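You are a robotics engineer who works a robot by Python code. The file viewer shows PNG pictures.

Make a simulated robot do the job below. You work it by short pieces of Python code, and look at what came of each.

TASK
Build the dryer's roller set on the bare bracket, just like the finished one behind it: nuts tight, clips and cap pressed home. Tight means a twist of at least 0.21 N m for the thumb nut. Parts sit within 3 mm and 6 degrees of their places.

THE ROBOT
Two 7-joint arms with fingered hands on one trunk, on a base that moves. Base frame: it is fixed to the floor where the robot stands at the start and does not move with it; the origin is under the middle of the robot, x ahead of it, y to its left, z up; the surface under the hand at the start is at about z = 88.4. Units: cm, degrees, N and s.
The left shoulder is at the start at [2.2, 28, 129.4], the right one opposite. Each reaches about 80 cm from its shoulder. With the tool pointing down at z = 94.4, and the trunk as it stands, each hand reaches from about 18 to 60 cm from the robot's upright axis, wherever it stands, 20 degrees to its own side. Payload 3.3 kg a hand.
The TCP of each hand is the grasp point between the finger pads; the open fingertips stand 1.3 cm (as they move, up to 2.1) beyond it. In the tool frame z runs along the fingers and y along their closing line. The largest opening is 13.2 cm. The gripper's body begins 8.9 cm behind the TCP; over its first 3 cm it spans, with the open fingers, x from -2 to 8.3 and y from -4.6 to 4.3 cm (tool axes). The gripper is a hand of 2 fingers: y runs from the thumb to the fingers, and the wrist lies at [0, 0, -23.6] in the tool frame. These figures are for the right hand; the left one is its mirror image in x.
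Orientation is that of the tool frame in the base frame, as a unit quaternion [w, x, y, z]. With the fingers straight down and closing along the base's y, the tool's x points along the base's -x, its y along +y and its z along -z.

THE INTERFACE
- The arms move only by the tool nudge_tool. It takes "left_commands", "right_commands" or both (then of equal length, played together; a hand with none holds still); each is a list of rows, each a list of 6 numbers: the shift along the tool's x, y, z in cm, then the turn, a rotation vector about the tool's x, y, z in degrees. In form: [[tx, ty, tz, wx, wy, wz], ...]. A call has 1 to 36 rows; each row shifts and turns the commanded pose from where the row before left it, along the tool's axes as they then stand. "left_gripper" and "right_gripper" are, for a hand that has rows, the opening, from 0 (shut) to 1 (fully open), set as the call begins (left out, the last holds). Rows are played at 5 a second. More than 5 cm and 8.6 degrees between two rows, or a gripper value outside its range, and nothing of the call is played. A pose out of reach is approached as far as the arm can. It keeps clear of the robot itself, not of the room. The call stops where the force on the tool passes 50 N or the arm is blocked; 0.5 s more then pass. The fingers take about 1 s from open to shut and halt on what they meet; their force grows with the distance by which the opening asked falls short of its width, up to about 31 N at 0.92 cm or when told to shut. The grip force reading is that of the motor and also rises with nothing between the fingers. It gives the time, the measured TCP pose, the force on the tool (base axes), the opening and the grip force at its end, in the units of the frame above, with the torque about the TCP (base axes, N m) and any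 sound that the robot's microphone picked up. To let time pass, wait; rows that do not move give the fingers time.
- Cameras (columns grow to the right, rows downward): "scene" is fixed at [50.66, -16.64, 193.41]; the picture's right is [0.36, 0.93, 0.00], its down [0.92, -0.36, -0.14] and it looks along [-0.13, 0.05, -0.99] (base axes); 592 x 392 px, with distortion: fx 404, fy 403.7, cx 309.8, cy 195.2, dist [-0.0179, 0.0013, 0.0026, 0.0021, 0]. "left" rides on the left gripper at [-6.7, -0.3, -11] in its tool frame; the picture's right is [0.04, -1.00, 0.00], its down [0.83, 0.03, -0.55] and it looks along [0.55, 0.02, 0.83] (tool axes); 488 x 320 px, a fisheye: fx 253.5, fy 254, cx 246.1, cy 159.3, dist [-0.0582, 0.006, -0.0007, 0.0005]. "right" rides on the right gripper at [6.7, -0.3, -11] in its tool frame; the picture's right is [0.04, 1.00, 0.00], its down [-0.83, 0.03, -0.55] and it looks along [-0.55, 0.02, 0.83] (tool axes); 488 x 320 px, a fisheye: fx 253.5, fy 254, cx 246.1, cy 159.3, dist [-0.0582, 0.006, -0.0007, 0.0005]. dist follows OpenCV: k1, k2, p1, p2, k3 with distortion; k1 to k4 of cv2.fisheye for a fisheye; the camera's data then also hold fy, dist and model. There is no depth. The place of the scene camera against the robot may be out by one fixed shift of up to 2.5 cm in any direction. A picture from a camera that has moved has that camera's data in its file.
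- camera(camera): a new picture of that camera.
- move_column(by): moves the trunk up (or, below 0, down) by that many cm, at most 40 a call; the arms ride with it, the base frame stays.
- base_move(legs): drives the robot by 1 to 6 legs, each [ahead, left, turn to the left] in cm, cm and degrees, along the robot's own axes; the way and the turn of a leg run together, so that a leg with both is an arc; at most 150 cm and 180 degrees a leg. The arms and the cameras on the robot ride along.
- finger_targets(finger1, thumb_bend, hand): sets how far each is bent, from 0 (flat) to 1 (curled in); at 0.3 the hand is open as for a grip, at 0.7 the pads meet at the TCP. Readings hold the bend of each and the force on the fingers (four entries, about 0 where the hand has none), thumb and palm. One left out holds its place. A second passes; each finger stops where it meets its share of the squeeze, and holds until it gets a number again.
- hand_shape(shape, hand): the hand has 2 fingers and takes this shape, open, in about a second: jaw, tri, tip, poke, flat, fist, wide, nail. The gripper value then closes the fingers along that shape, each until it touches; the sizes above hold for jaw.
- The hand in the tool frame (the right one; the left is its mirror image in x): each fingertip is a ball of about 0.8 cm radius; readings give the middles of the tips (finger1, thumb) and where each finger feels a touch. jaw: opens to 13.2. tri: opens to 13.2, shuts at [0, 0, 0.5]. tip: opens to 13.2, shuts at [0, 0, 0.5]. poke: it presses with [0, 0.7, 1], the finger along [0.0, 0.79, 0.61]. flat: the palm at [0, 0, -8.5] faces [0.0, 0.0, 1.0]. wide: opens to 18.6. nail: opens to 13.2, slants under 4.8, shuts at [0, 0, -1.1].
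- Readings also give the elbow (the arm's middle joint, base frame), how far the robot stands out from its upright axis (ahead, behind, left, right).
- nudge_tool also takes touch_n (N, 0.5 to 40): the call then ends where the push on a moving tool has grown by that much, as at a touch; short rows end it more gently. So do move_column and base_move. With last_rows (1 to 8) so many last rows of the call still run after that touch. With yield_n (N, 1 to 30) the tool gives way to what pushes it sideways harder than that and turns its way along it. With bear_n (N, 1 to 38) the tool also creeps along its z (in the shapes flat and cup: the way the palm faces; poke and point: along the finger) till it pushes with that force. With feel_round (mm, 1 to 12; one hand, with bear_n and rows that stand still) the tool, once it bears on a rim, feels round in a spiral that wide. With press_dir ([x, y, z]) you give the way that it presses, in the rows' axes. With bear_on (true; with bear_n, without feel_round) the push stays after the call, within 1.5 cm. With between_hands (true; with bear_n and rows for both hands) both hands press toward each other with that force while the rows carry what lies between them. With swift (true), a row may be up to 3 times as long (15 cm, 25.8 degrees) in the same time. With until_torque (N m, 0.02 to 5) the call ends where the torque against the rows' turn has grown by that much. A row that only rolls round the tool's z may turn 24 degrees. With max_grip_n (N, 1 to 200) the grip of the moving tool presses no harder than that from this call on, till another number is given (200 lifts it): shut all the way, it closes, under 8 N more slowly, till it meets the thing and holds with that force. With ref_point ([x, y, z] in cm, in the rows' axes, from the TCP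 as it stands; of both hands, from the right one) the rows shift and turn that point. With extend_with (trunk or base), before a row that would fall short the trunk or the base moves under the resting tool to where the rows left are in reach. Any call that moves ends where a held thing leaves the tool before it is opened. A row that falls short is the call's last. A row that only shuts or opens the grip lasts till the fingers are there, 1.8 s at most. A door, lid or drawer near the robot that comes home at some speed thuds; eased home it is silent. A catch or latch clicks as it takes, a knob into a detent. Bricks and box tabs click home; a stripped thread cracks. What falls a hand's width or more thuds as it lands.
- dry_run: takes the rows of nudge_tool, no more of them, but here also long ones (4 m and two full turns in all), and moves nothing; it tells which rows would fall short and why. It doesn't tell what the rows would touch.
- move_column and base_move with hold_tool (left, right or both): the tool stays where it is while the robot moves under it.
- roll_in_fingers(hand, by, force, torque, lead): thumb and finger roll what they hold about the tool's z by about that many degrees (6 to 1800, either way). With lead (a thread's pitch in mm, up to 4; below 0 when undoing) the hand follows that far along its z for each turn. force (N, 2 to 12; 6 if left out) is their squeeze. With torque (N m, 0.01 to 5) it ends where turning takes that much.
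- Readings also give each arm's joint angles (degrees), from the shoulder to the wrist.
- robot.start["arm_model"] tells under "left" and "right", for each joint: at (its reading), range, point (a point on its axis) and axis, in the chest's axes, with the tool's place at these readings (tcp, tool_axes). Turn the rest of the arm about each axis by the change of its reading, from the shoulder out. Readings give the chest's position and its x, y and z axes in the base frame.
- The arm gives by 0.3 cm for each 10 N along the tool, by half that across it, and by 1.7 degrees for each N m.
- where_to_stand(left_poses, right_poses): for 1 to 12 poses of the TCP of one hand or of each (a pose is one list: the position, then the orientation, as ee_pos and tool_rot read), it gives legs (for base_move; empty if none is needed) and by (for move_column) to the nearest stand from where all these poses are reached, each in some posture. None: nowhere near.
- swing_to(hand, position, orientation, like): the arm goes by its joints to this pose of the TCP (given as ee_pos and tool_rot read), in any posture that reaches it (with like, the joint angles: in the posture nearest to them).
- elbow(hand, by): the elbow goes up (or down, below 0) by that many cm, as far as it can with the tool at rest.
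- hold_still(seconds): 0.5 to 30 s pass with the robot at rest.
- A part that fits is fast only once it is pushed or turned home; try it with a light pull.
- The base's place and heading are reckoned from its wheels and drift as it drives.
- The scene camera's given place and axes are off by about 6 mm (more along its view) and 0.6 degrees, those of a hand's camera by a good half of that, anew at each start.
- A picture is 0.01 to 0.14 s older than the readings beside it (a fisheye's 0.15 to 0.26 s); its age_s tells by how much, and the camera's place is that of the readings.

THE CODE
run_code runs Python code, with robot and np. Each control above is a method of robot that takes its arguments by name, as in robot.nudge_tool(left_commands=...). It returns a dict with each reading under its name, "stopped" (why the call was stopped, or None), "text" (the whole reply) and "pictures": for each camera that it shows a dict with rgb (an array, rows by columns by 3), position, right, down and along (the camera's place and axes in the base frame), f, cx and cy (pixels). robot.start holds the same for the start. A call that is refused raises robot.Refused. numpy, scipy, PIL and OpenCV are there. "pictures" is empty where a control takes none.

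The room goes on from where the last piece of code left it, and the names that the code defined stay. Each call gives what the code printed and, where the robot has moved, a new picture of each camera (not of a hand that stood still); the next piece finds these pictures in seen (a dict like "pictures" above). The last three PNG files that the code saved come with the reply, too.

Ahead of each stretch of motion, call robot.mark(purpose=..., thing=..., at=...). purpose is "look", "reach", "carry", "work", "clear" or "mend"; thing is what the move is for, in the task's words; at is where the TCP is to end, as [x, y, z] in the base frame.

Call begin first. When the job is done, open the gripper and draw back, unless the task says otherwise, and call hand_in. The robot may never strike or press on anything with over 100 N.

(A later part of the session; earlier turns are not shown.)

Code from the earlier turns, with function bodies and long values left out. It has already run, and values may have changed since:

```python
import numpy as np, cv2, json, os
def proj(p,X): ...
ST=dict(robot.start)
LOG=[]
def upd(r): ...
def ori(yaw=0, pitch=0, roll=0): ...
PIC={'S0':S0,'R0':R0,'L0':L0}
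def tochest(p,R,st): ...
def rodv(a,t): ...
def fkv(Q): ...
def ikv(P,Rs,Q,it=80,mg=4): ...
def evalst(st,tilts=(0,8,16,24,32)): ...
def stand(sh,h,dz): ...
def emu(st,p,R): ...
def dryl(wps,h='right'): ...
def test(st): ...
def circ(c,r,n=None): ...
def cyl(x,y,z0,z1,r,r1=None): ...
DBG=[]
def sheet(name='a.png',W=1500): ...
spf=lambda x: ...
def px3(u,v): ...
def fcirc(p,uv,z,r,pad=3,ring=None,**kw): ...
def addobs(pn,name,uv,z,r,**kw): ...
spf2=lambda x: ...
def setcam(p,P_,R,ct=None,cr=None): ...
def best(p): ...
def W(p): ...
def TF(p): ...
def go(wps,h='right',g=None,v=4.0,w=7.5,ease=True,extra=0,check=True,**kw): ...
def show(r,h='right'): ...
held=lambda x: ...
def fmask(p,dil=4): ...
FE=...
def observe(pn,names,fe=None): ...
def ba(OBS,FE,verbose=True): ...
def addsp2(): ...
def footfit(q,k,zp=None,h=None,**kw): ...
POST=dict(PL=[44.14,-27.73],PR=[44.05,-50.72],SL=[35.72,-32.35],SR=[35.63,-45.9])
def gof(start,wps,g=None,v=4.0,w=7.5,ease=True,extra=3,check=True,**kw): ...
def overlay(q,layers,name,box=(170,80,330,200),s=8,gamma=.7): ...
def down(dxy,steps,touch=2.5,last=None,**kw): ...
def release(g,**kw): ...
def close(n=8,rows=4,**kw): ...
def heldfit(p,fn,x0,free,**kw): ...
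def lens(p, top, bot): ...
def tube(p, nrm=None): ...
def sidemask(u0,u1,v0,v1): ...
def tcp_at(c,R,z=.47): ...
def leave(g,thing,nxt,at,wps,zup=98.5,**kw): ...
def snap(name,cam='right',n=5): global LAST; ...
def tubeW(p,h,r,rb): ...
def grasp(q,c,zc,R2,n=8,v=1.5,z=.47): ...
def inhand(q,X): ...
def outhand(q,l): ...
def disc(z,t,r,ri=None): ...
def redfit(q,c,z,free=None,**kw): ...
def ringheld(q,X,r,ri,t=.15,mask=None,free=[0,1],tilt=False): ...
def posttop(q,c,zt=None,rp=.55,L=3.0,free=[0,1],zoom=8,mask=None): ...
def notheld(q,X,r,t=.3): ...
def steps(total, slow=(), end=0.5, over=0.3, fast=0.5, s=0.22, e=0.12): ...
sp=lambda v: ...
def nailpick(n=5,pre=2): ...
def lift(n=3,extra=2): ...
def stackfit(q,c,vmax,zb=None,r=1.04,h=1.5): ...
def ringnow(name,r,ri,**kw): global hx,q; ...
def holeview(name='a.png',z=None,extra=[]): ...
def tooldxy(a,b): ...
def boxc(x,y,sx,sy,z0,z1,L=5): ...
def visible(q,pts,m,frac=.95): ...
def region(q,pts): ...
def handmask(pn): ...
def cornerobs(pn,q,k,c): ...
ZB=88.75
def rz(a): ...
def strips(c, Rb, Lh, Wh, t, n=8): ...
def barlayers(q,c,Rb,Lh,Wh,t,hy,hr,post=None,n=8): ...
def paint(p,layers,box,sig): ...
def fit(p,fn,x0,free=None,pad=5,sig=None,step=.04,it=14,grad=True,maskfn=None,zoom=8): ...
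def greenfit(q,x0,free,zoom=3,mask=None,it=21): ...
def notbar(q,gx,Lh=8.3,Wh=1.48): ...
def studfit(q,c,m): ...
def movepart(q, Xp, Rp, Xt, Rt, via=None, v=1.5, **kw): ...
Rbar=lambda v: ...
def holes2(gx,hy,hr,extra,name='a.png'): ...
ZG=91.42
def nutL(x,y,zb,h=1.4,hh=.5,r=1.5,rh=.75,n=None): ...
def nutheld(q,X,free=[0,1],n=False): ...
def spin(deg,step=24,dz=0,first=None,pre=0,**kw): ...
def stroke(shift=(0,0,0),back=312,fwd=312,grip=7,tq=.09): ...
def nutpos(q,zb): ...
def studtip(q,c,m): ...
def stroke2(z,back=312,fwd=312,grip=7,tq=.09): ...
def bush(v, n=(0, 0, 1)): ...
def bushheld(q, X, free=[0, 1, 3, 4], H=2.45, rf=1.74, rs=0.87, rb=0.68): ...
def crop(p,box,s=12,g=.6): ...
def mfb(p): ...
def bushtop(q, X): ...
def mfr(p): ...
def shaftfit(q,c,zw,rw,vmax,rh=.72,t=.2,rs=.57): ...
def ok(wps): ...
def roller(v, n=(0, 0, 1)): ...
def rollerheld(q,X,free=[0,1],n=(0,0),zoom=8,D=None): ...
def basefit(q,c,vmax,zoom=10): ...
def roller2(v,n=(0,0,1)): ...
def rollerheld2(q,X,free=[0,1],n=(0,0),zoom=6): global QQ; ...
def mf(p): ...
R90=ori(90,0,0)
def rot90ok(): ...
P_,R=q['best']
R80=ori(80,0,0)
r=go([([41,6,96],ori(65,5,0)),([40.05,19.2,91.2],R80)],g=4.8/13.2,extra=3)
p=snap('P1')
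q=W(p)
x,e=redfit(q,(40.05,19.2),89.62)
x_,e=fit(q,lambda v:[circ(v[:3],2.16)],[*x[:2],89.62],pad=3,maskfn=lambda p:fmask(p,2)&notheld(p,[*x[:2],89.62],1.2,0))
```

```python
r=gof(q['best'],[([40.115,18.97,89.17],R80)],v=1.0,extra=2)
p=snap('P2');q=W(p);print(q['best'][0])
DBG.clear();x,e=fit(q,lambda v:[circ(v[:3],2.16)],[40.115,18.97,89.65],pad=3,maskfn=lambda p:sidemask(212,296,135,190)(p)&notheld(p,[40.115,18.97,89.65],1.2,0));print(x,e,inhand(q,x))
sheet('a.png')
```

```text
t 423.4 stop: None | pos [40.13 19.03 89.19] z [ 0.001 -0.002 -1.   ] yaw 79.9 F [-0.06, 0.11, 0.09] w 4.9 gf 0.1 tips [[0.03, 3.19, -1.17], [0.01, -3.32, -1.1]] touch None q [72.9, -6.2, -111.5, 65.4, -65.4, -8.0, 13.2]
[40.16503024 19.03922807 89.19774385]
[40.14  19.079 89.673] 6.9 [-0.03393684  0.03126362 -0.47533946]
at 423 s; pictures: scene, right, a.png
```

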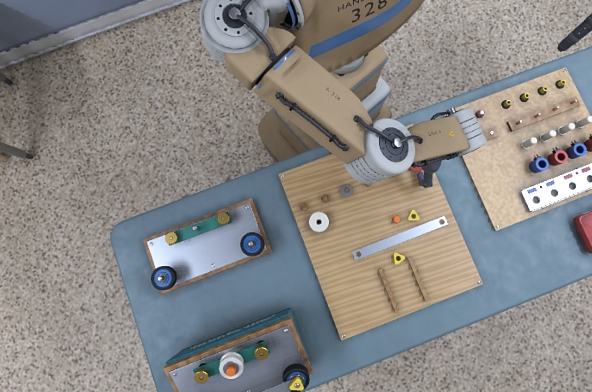

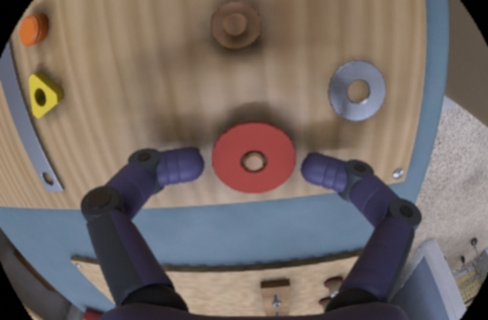

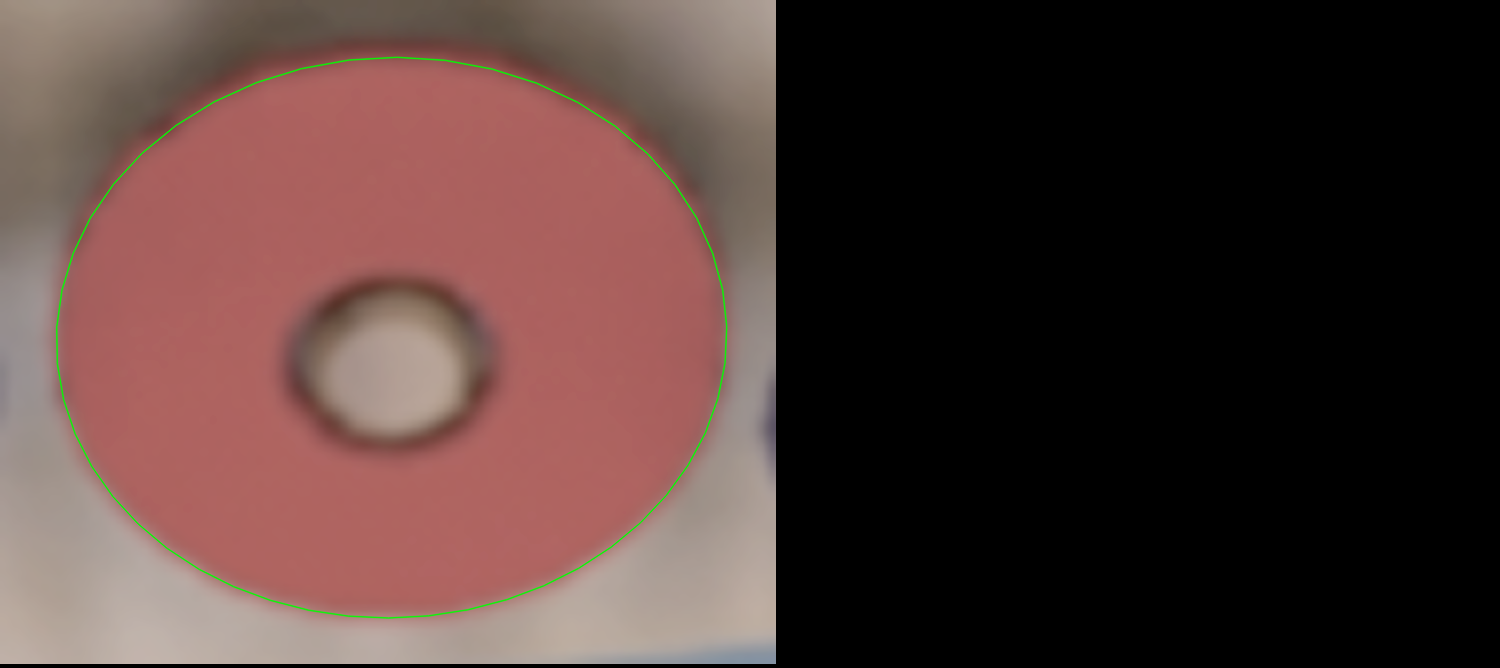

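```python
r=close(5);r=lift(2,0)
p=snap('P3');q=W(p)
HL=np.array([0,0,-.47]);DBG.clear();hx,e=ringheld(q,outhand(q,HL),2.16,.68,tilt=True);print(hx,e,inhand(q,hx[:3]))
assert 3.3<ST['right_width']<3.9 and max(abs(hx[3]),abs(hx[4]))<.12
HL=inhand(q,hx[:3])
robot.mark(purpose='carry',thing='red washer',at=[35.6,-39.1,91.15])
P_,R=q['best']
r=gof((P_,R),[([39,10,96],R80),([36.0,-22,98],R90),([35.6,-32,97.2],R90),([35.6,-36.0,96.0],R90)])
hx=ringnow('P4',2.16,.68)
print(q['best'][0])
def idfit(q,c,zb,zt,mask,free=[0,1,2,3]):
    def fn(v): return [cyl(v[0],v[1],zb,v[2]-.3,v[3]),cyl(v[0],v[1],v[2]-.3,v[2],v[3],.36),circ(v[:3],.36)]
    return fit(q,fn,[*c,zt,.56],free=free,pad=3,maskfn=lambda p:mask,step=.03,it=24,zoom=10)
x,e=idfit(q,POST['ID'],ZG,95.0,notheld(q,hx[:3],2.16));print(x,e)
sheet('a.png')
```

```text
t 425.0 stop: None | pos [40.17 19.05 89.26] z [ 0.001 -0.002 -1.   ] yaw 79.9 F [0.09, 0.01, 0.95] w 3.68 gf 5.3 tips [[0.0, 2.57, -1.15], [-0.03, -2.7, -1.11]] touch [[-0.23, 2.1, -0.58], [0.39, -2.26, -0.46]] q [73.0, -6.2, -111.4, 65.5, -65.5, -7.9, 13.2]
t 425.8 stop: None | pos [40.16 18.96 90.81] z [ 0.  0. -1.] yaw 79.9 F [-0.1, 0.5, 0.0] w 3.59 gf 4.9 tips [[-0.07, 2.51, -1.13], [-0.03, -2.7, -1.11]] touch [[-0.2, 2.07, -0.47], [0.31, -1.96, -0.42]] q [74.7, -5.3, -109.8, 68.8, -67.5, -8.1, 15.2]
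[40.158 18.909 91.287 -0.021  0.016] 20.0 [ 0.02050544 -0.0139563  -0.46960184]
t 430.5 stop: None | pos [ 35.9  -35.75  96.13] z [ 0.001  0.004 -1.   ] yaw 90.2 F [-0.21, 0.05, -0.04] w 3.43 gf 4.4 tips [[-0.07, 2.51, -1.13], [0.03, -2.57, -1.14]] touch [[-0.13, 2.03, -0.24], [-0.05, -2.05, -0.33]] q [84.5, 107.7, -116.5, 114.2, -59.7, -10.8, -67.2]
part [ 35.97  -35.793  96.587  -0.013   0.029] 26.6 was [ 35.93  -35.748  96.587]
[ 35.91630231 -35.7257189   96.11709608]
[ 35.508 -39.03   94.883   0.547] 18.1
at 430 s; pictures: scene, right, a.png
```

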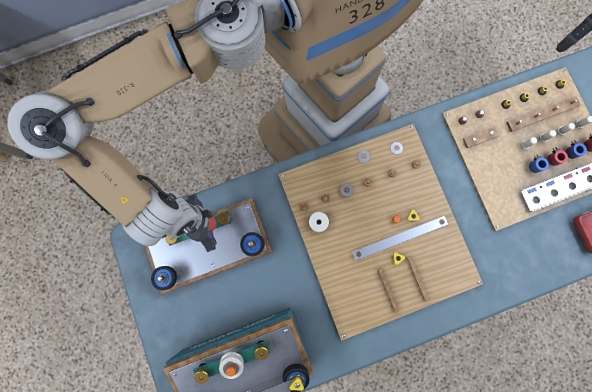

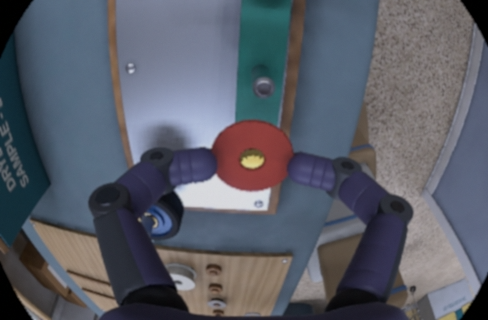

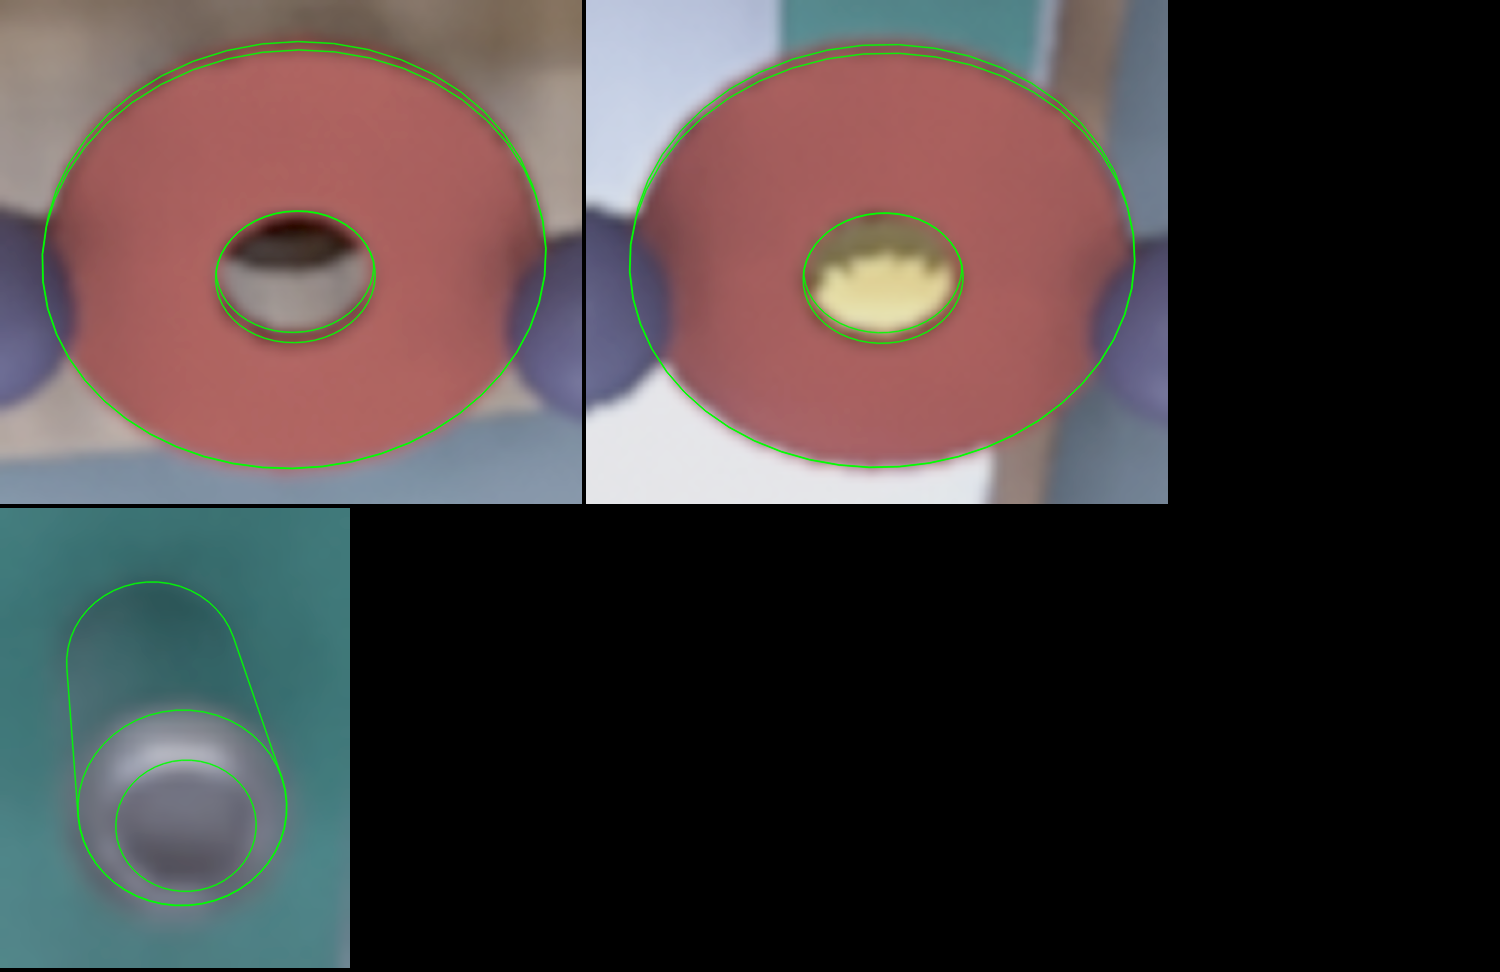

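```python
q4=q;DBG.clear();out=[]
for nm in('K7','K8','K9','K12','K15','M3','N3'):
    qq=W(PIC[nm]);x_,e=idfit(qq,(35.52,-39.08),ZG,95.0,fmask(qq,2),free=[0,1,2]);print(nm,x_,e);out.append(x_)
sheet('a.png');q=q4
```

```text
K7 [ 35.685 -39.382  95.62    0.56 ] 28.5
K8 [ 35.314 -39.231  94.443   0.56 ] 22.0
K9 [ 35.022 -39.144  95.273   0.56 ] 21.1
K12 [ 35.439 -39.386  94.984   0.56 ] 20.2
K15 [ 35.415 -39.345  94.881   0.56 ] 19.1
M3 [ 35.591 -39.544  95.166   0.56 ] 15.9
N3 [ 35.706 -39.406  95.143   0.56 ] 14.9
at 430 s; pictures: none, as the robot has not moved
```

```python
DBG.clear();ZI=94.95
P_,R=q['best'];d=np.array([35.51,-39.05,ZI+.55])-hx[:3]
HL=inhand(q,hx[:3])
r=gof((P_,R),[(P_+d*[.8,.8,.4],R),(P_+d,R)],v=1.2,extra=3)
hx=ringnow('P5',2.16,.68);print(q['best'][0])
DBG.append(holeview(None,z=ZI,extra=[circ((*hx[:2],ZG),.56)]));DBG.pop(0);sheet('a.png')
```

```text
t 432.0 stop: None | pos [ 35.32 -39.07  95.  ] z [ 0.001  0.004 -1.   ] yaw 90.2 F [0.28, 0.01, 0.03] w 3.43 gf 4.6 tips [[-0.07, 2.51, -1.13], [0.03, -2.57, -1.14]] touch [[-0.16, 1.94, -0.24], [0.01, -2.08, -0.33]] q [82.7, 109.1, -118.4, 107.2, -55.2, -7.4, -75.2]
part [ 35.443 -39.185  95.46   -0.002   0.018] 42.5 was [ 35.418 -39.181  95.46 ]
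[ 35.36419115 -39.11342305  94.99032415]
at 432 s; pictures: scene, right, a.png
```

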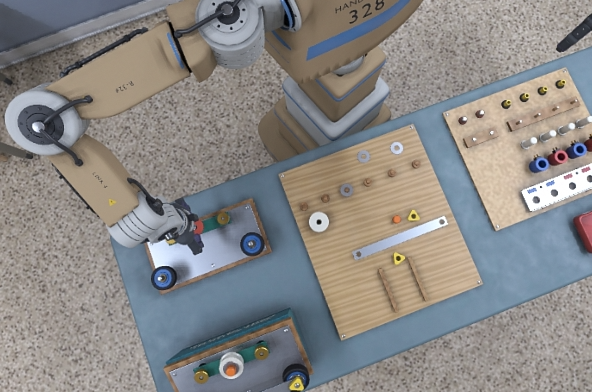

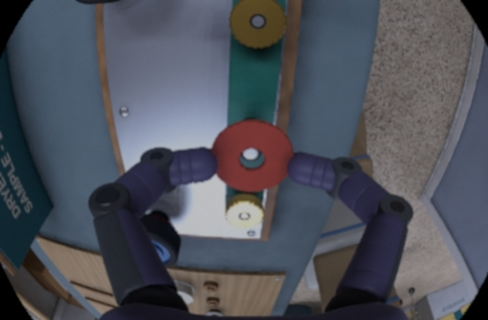

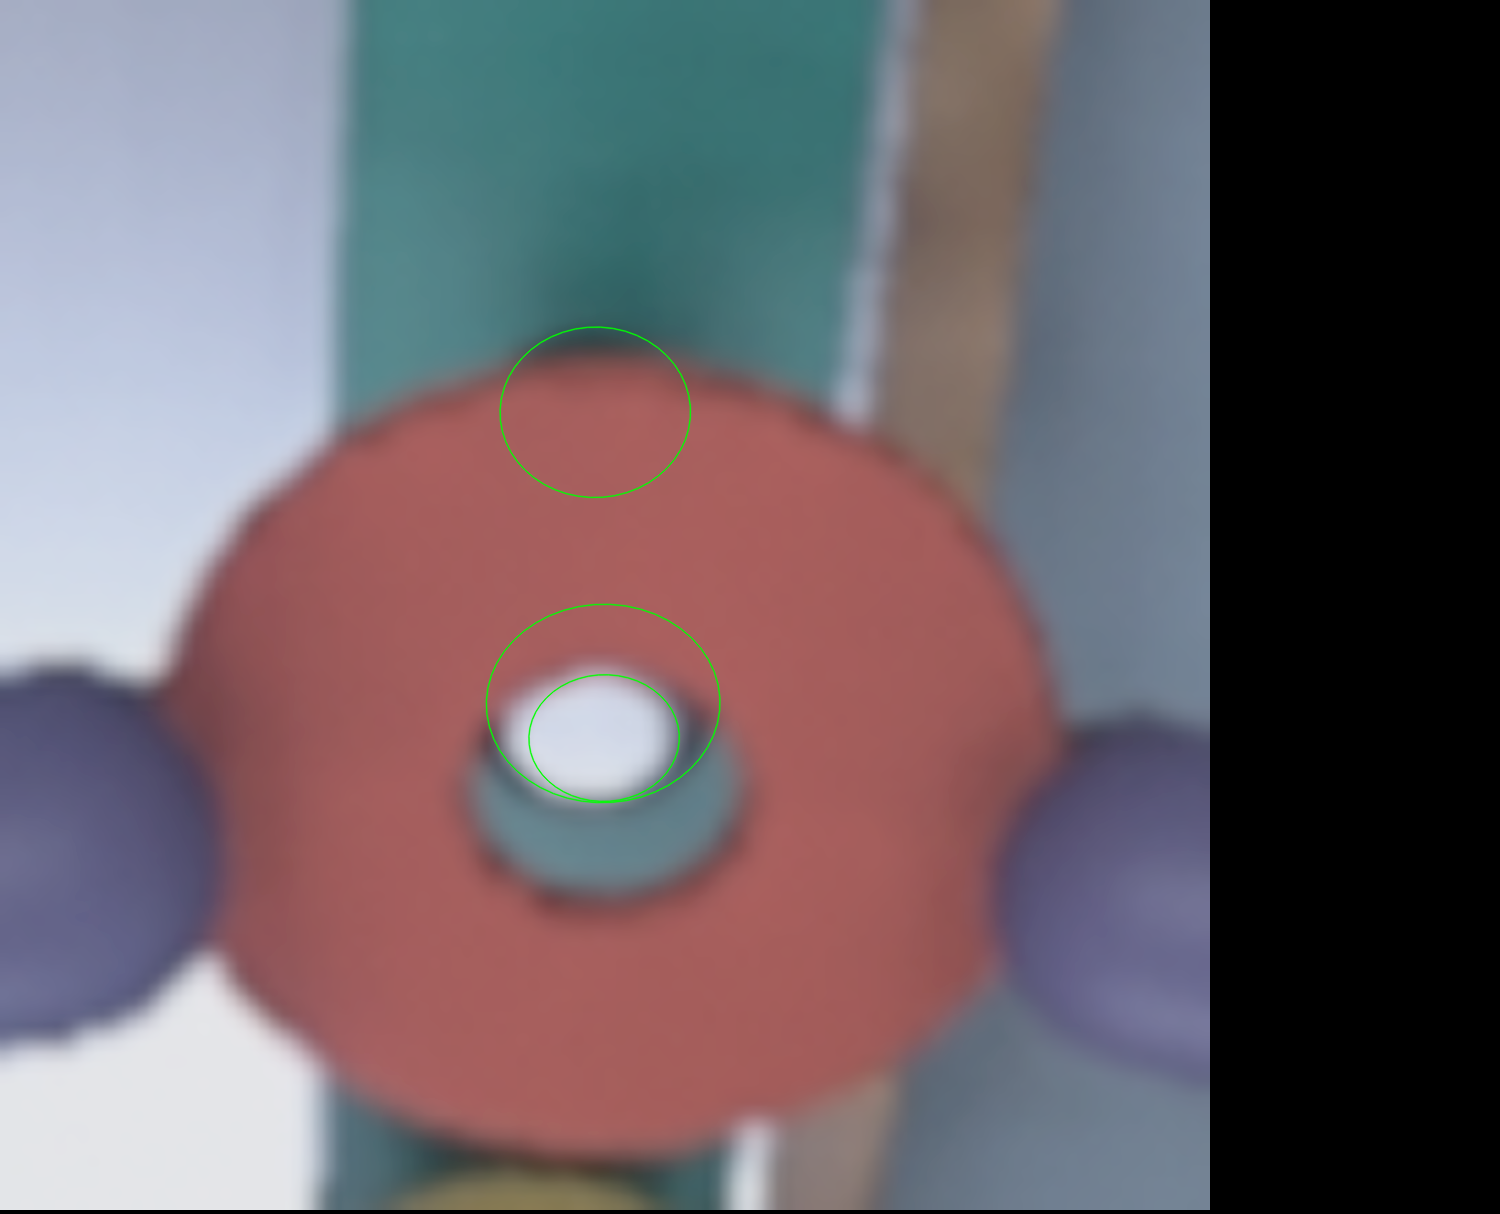

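```python
r=down((.06,0),[.05]+steps(3.8,slow=[(0,.8)],s=.16),touch=2.4)
hx=ringnow('P6',2.16,.68);print(q['best'][0]);sheet('a.png')
```

```text
t 433.5 stop: stopped in row 5 (right hand): the force on the tool changed by as much as was asked; the commanded pose now lies on the row's line, as far along as the tool got | pos [ 35.48 -39.09  94.58] z [-0.     0.006 -1.   ] yaw 90.2 F [0.0, 0.1, -0.4] w 3.43 gf 5.5 tips [[-0.07, 2.51, -1.13], [0.03, -2.57, -1.14]] touch [[0.02, 2.13, -0.38], [0.13, -2.08, -0.33]] q [82.6, 108.4, -119.3, 106.5, -54.0, -7.3, -75.2]
   > stopped in row 5 (right hand): the force on the tool changed by as much as was asked; the commanded pose now lies on the row's line, as far along as the tool got
part [ 35.504 -39.194  95.019   0.008   0.101] 41.7 was [ 35.491 -39.17   95.019]
[ 35.43648719 -39.10251233  94.54924698]
at 434 s; pictures: scene, right, a.png
```

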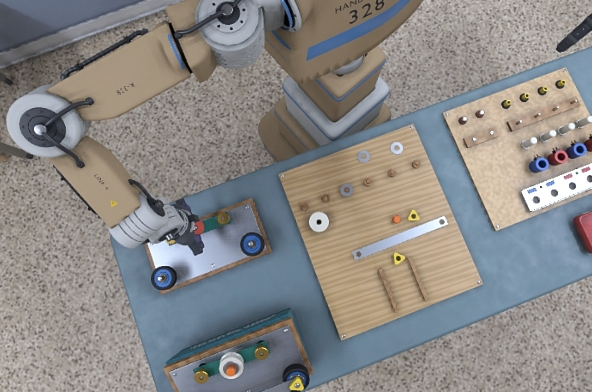

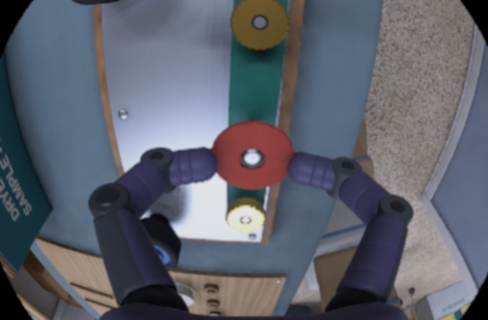

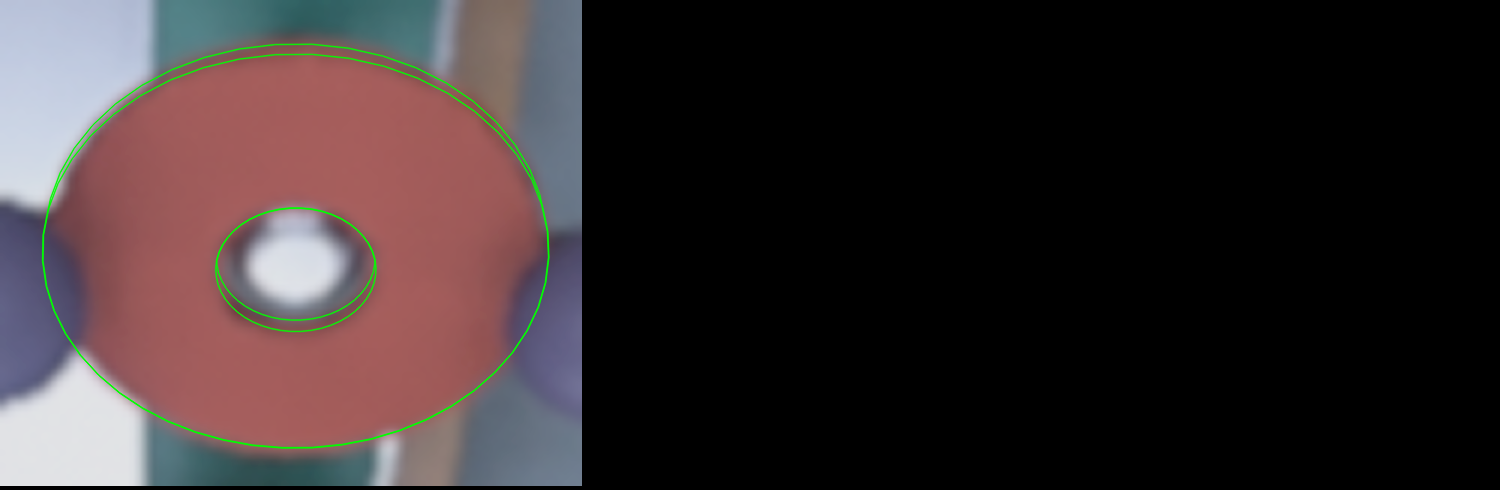

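```python
r=down(tooldxy(.1,0),[0.0]+steps(3.4,slow=[(0,.6)],s=.16),touch=2.6)
hx=ringnow('P7',2.16,.68);print(q['best'][0]);sheet('a.png')
```

```text
t 436.9 stop: stopped in row 14 (right hand): the force on the tool changed by as much as was asked; the commanded pose now lies on the row's line, as far along as the tool got | pos [ 35.5  -39.14  91.5 ] z [ 0.001  0.007 -1.   ] yaw 90.2 F [0.0, -0.6, -1.0] w 3.41 gf 5.0 tips [[-0.07, 2.51, -1.13], [0.03, -2.57, -1.14]] touch [[-0.02, 2.09, -0.28], [0.05, -2.1, -0.29]] q [80.3, 103.4, -126.7, 102.5, -43.9, -6.6, -74.8]
   > stopped in row 14 (right hand): the force on the tool changed by as much as was asked; the commanded pose now lies on the row's line, as far along as the tool got
part [ 35.44  -39.305  91.989   0.035   0.033] 30.6 was [ 35.464 -39.274  91.989]
[ 35.40998115 -39.20676385  91.51944183]
at 437 s; pictures: scene, right, a.png
```

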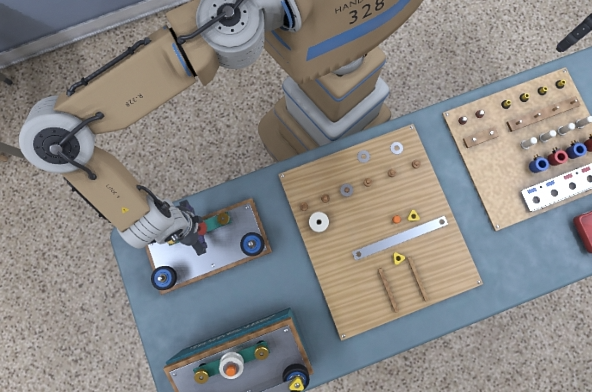

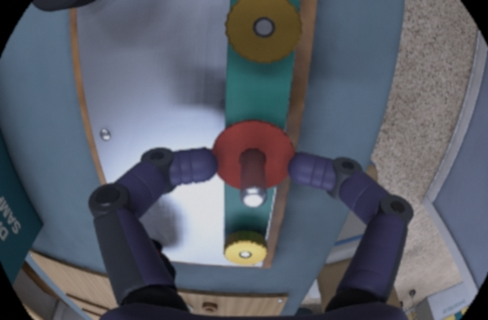

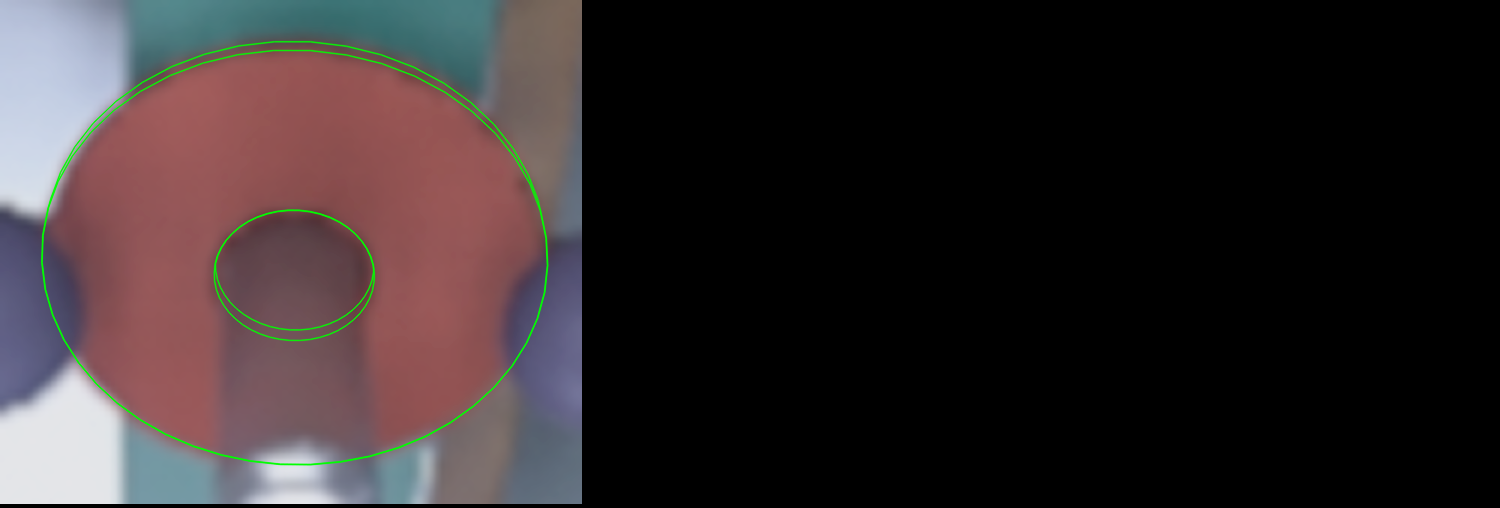

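```python
P_,R=q['best']
robot.mark(purpose='clear',thing='red washer',at=[float(P_[0]),float(P_[1]),97.5]);release(6.4/13.2)
p=snap('P8');q=W(p);DBG.clear()
x,e=fit(q,lambda v:[cyl(v[0],v[1],v[2]-.2,v[2],2.16),circ(v[:3],2.16)],[35.45,-39.25,91.7],pad=3,maskfn=lambda p:notheld(p,[35.45,-39.25,95],.7,3.5));print(x,e,inhand(q,x))
print(FE['pul'])
robot.mark(purpose='reach',thing='white pulley',at=[44.98,-10.42,88.9])
R70=ori(70,0,0)
r=gof((P_,R),[(np.r_[P_[:2],97.2],R),([39,-24,97.4],R80),([44.98,-10.42,92.6],R70)])
p=snap('Q1');q=W(p);print(q['best'][0])
DBG.append(crop(p,(195,75,315,195),7,.9));sheet('a.png')
```

```text
t 438.6 stop: None | pos [ 35.34 -39.07  91.47] z [ 0.001  0.004 -1.   ] yaw 90.2 F [0.04, 0.27, 0.02] w 6.42 gf 0.1 tips [[0.0, 3.94, 0.03], [-0.04, -3.96, -0.09]] touch None q [80.2, 103.3, -126.9, 102.5, -43.7, -6.7, -74.8]
[ 35.397 -39.167  91.861] 22.2 [ 0.05583052 -0.03080511 -0.45344032]
(np.float64(44.97711941571755), np.float64(-10.419777671486614), np.float64(90.80455246934473), 2.5, None)
t 442.2 stop: None | pos [ 45.03 -10.46  92.42] z [-0.006 -0.002 -1.   ] yaw 70.0 F [0.16, -0.19, 0.09] w 6.46 gf 0.1 tips [[0.0, 3.94, 0.03], [0.0, -4.08, -0.03]] touch None q [76.7, 52.9, -111.4, 108.5, -61.5, -17.4, 2.5]
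[ 44.95817954 -10.44266355  92.3860214 ]
at 442 s; pictures: scene, right, a.png
```

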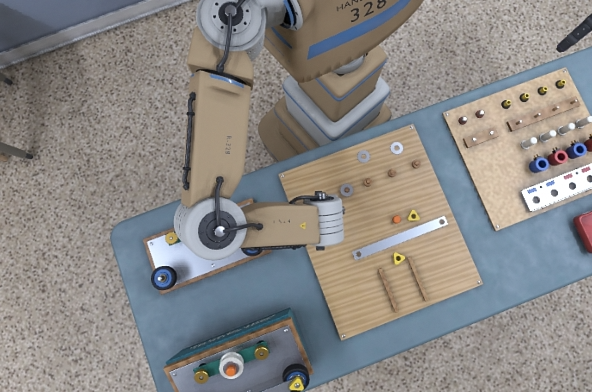

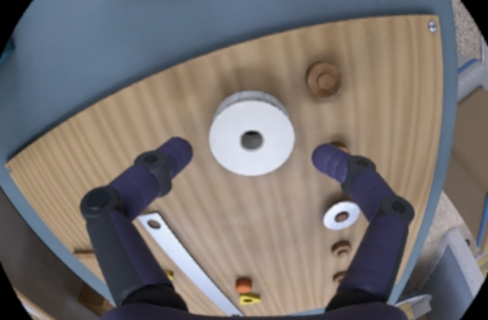

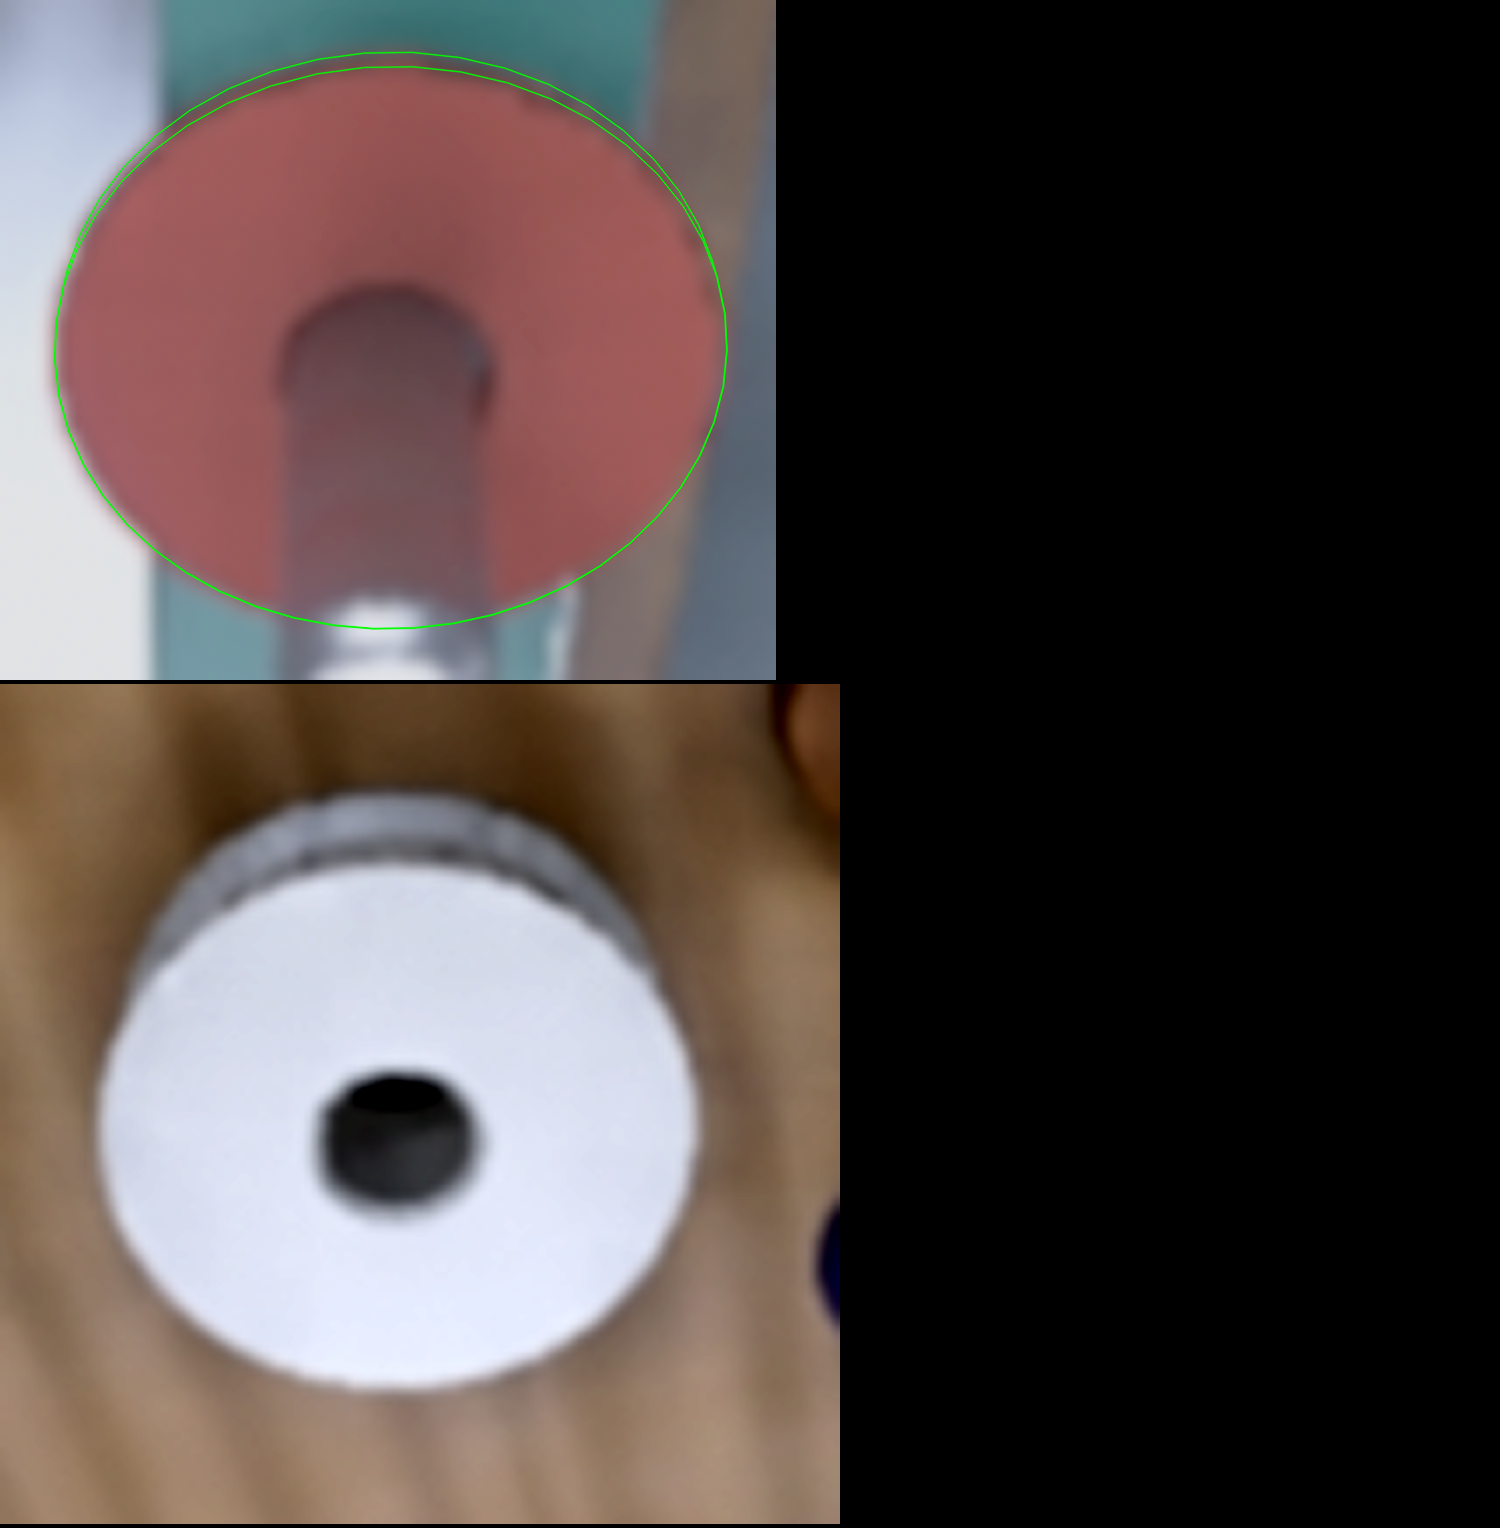

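```python
def pulley(v,n=(0,0,1)):
    n=np.array(n,float);n/=np.linalg.norm(n);c=np.array(v[:3],float);H,ro,tf,rw,rb=v[3:8]
    cy=lambda a,b,r:np.vstack([circ(c+n*a,r,n),circ(c+n*b,r,n)])
    return [cy(0,tf,ro),circ(c+n*tf,ro,n),cy(tf,H-tf,rw),cy(H-tf,H,ro),circ(c+n*H,ro,n),circ(c+n*H,rb,n)]
DBG.clear()
for nm in('Q1','L1','O5','L4'):
    qq=W(PIC[nm]);x,e=fit(qq,pulley,[44.98,-10.42,ZB,2.05,2.5,.25,2.15,.66],free=[0,1,3,4,7] if nm=='Q1' else [0,1,3,4,5,6],pad=3,it=30,step=.04,zoom=7 if nm=='Q1' else 10);print(nm,x,e)
    if nm=='Q1': xp=x
sheet('a.png')
```

```text
Q1 [ 45.017 -10.394  88.75    1.94    2.513   0.25    2.15    0.688] 14.5
L1 [ 45.182 -10.414  88.75    1.795   2.534   0.047   2.038   0.66 ] 11.8
O5 [ 45.123 -10.428  88.75    1.937   2.526   0.212   2.125   0.66 ] 10.7
L4 [ 44.994 -10.595  88.75    2.071   2.489   0.282   2.079   0.66 ] 10.1
at 442 s; pictures: a.png
```

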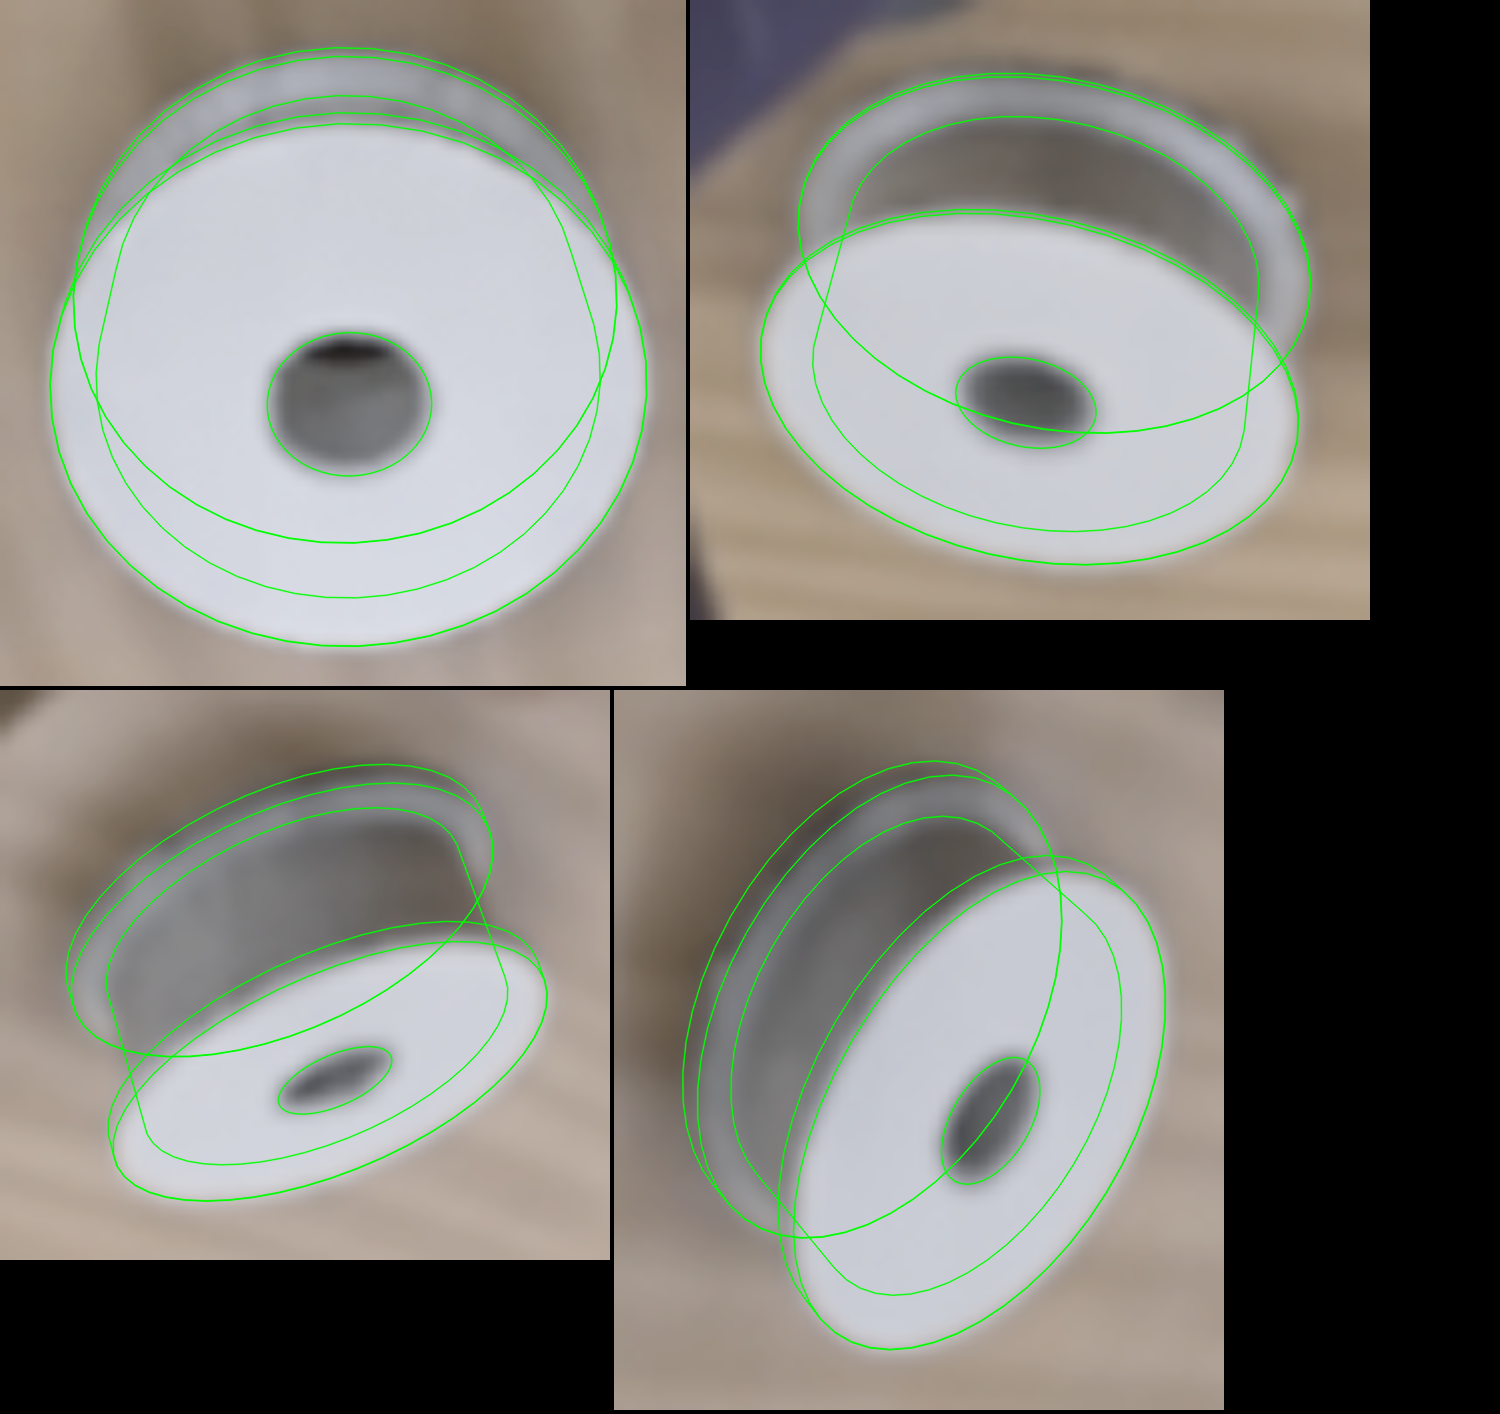

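```python
PU=[2.0,2.51,.22,2.1,.68]
P_,R=q['best']
r=gof((P_,R),[([45.0,-10.40,90.0],R70)],g=5.7/13.2,v=1.2,extra=2)
p=snap('Q2');q=W(p);print(q['best'][0])
def pulheld(q,X,free=[0,1],n=(0,0),zoom=7,w=None):
    def fn(v): return pulley([v[0],v[1],v[2],*PU],(v[3],v[4],1))
    def mf(p):
        m=np.ones((320,488),bool);c=proj(p,np.array(X)+[0,0,PU[0]])[0];u=int(round(c[0]));w=int(PU[1]*253/np.linalg.norm(np.array(X)+[0,0,PU[0]]-p['position']))-10
        m[135:195,:u-w]=False;m[138:195,u+w:]=False;return m
    return fit(q,fn,[*X,*n],free=free,pad=4,maskfn=mf,step=[.03,.03,.03,.015,.015],it=24,zoom=zoom)
DBG.clear();x,e=pulheld(q,[45,-10.4,ZB]);print(x,e,inhand(q,x[:3]));sheet('a.png')
```

```text
t 443.7 stop: None | pos [ 45.03 -10.38  89.93] z [ 0.003 -0.005 -1.   ] yaw 70.1 F [0.08, 0.2, -0.14] w 5.7 gf 0.0 tips [[-0.04, 3.55, -0.61], [0.05, -3.67, -0.54]] touch None q [73.1, 51.1, -112.0, 104.4, -57.8, -19.0, -0.2]
[ 44.9951627  -10.3668376   89.97536398]
[ 44.928 -10.327  88.75    0.      0.   ] 15.3 [-0.01918233  0.08257936  1.22491936]
at 444 s; pictures: scene, right, a.png
```

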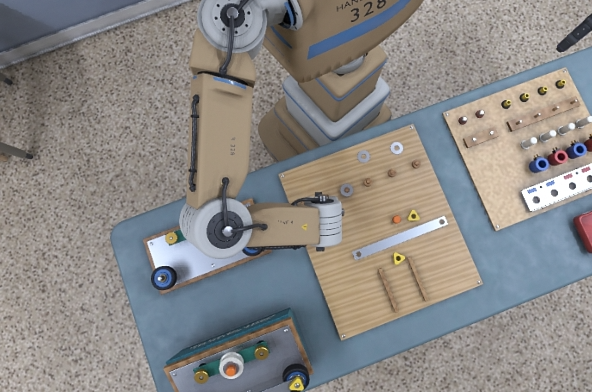

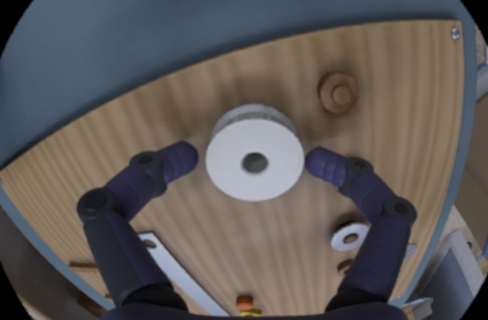

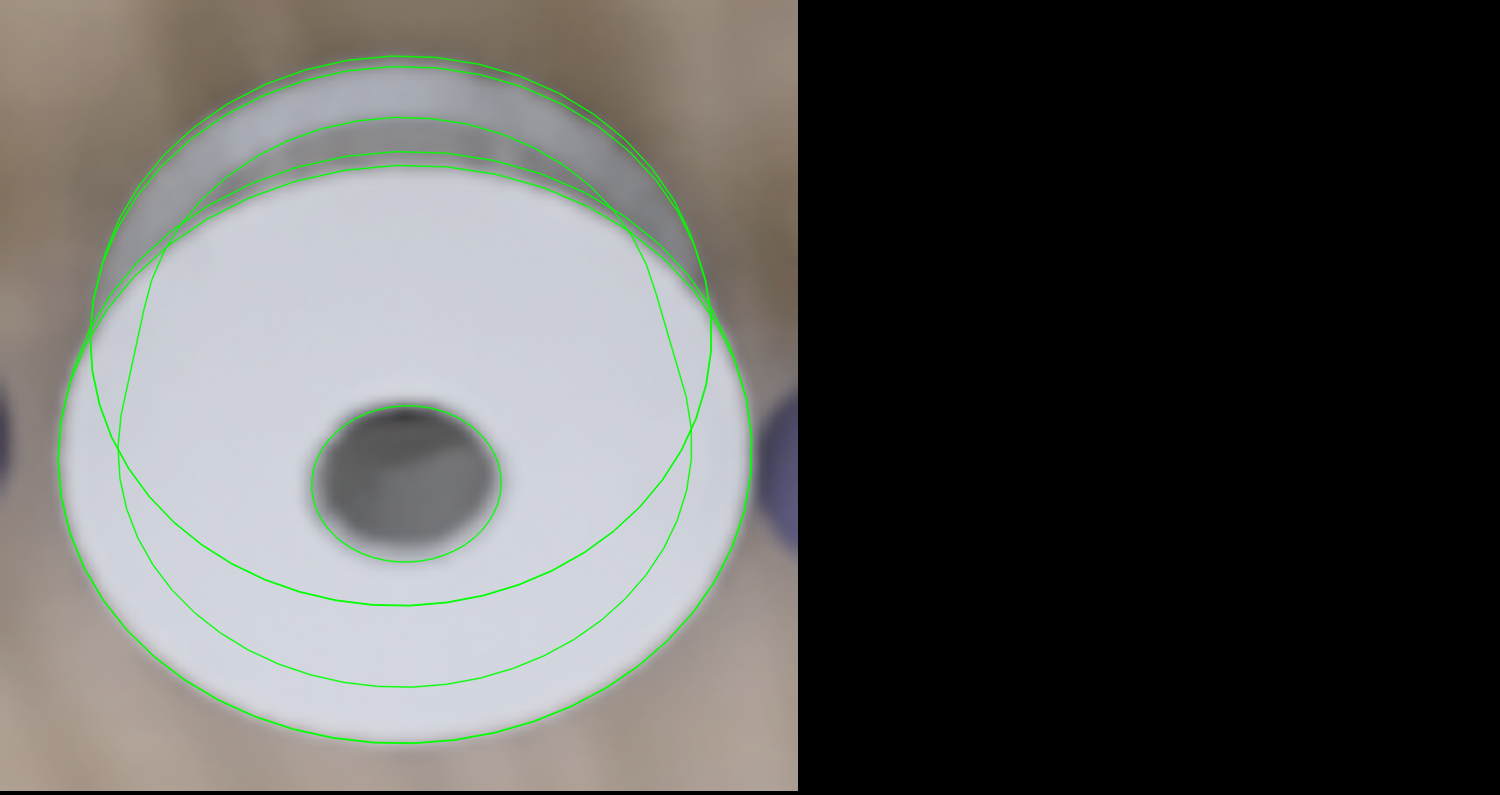

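```python
r=down(tooldxy(0,.06),[.3,.3,.25,.15,.1],touch=3.0,right_gripper=5.35/13.2)
r=close(8,rows=3)
p=snap('Q3');q2=q=W(p);print(q['best'][0])
DBG.clear();x,e=pulheld(q,[44.95,-10.33,ZB],free=[0,1,2,3,4]);print(x,e,inhand(q,x[:3]));sheet('a.png')
```

```text
t 444.8 stop: None | pos [ 44.95 -10.39  88.96] z [ 0.002 -0.006 -1.   ] yaw 70.1 F [0.0, 0.3, 0.9] w 5.29 gf 0.0 tips [[-0.03, 3.48, -0.71], [-0.04, -3.48, -0.71]] touch None q [71.6, 50.4, -112.2, 102.7, -56.3, -19.4, -1.2]
t 445.9 stop: None | pos [ 44.9  -10.4   88.97] z [ 0.003 -0.005 -1.   ] yaw 70.1 F [-0.13, 0.04, 0.07] w 4.52 gf 7.5 tips [[-0.03, 2.9, -1.07], [0.02, -3.2, -0.91]] touch [[-0.03, 2.29, -1.06], [-0.05, -2.47, -1.0]] q [71.5, 50.3, -112.3, 102.7, -56.1, -19.6, -1.3]
[ 44.88855572 -10.40635727  88.94627323]
[ 45.02  -10.322  88.681   0.009  -0.014] 14.0 [-0.12504986 -0.09343362  0.26532306]
at 446 s; pictures: scene, right, a.png
```

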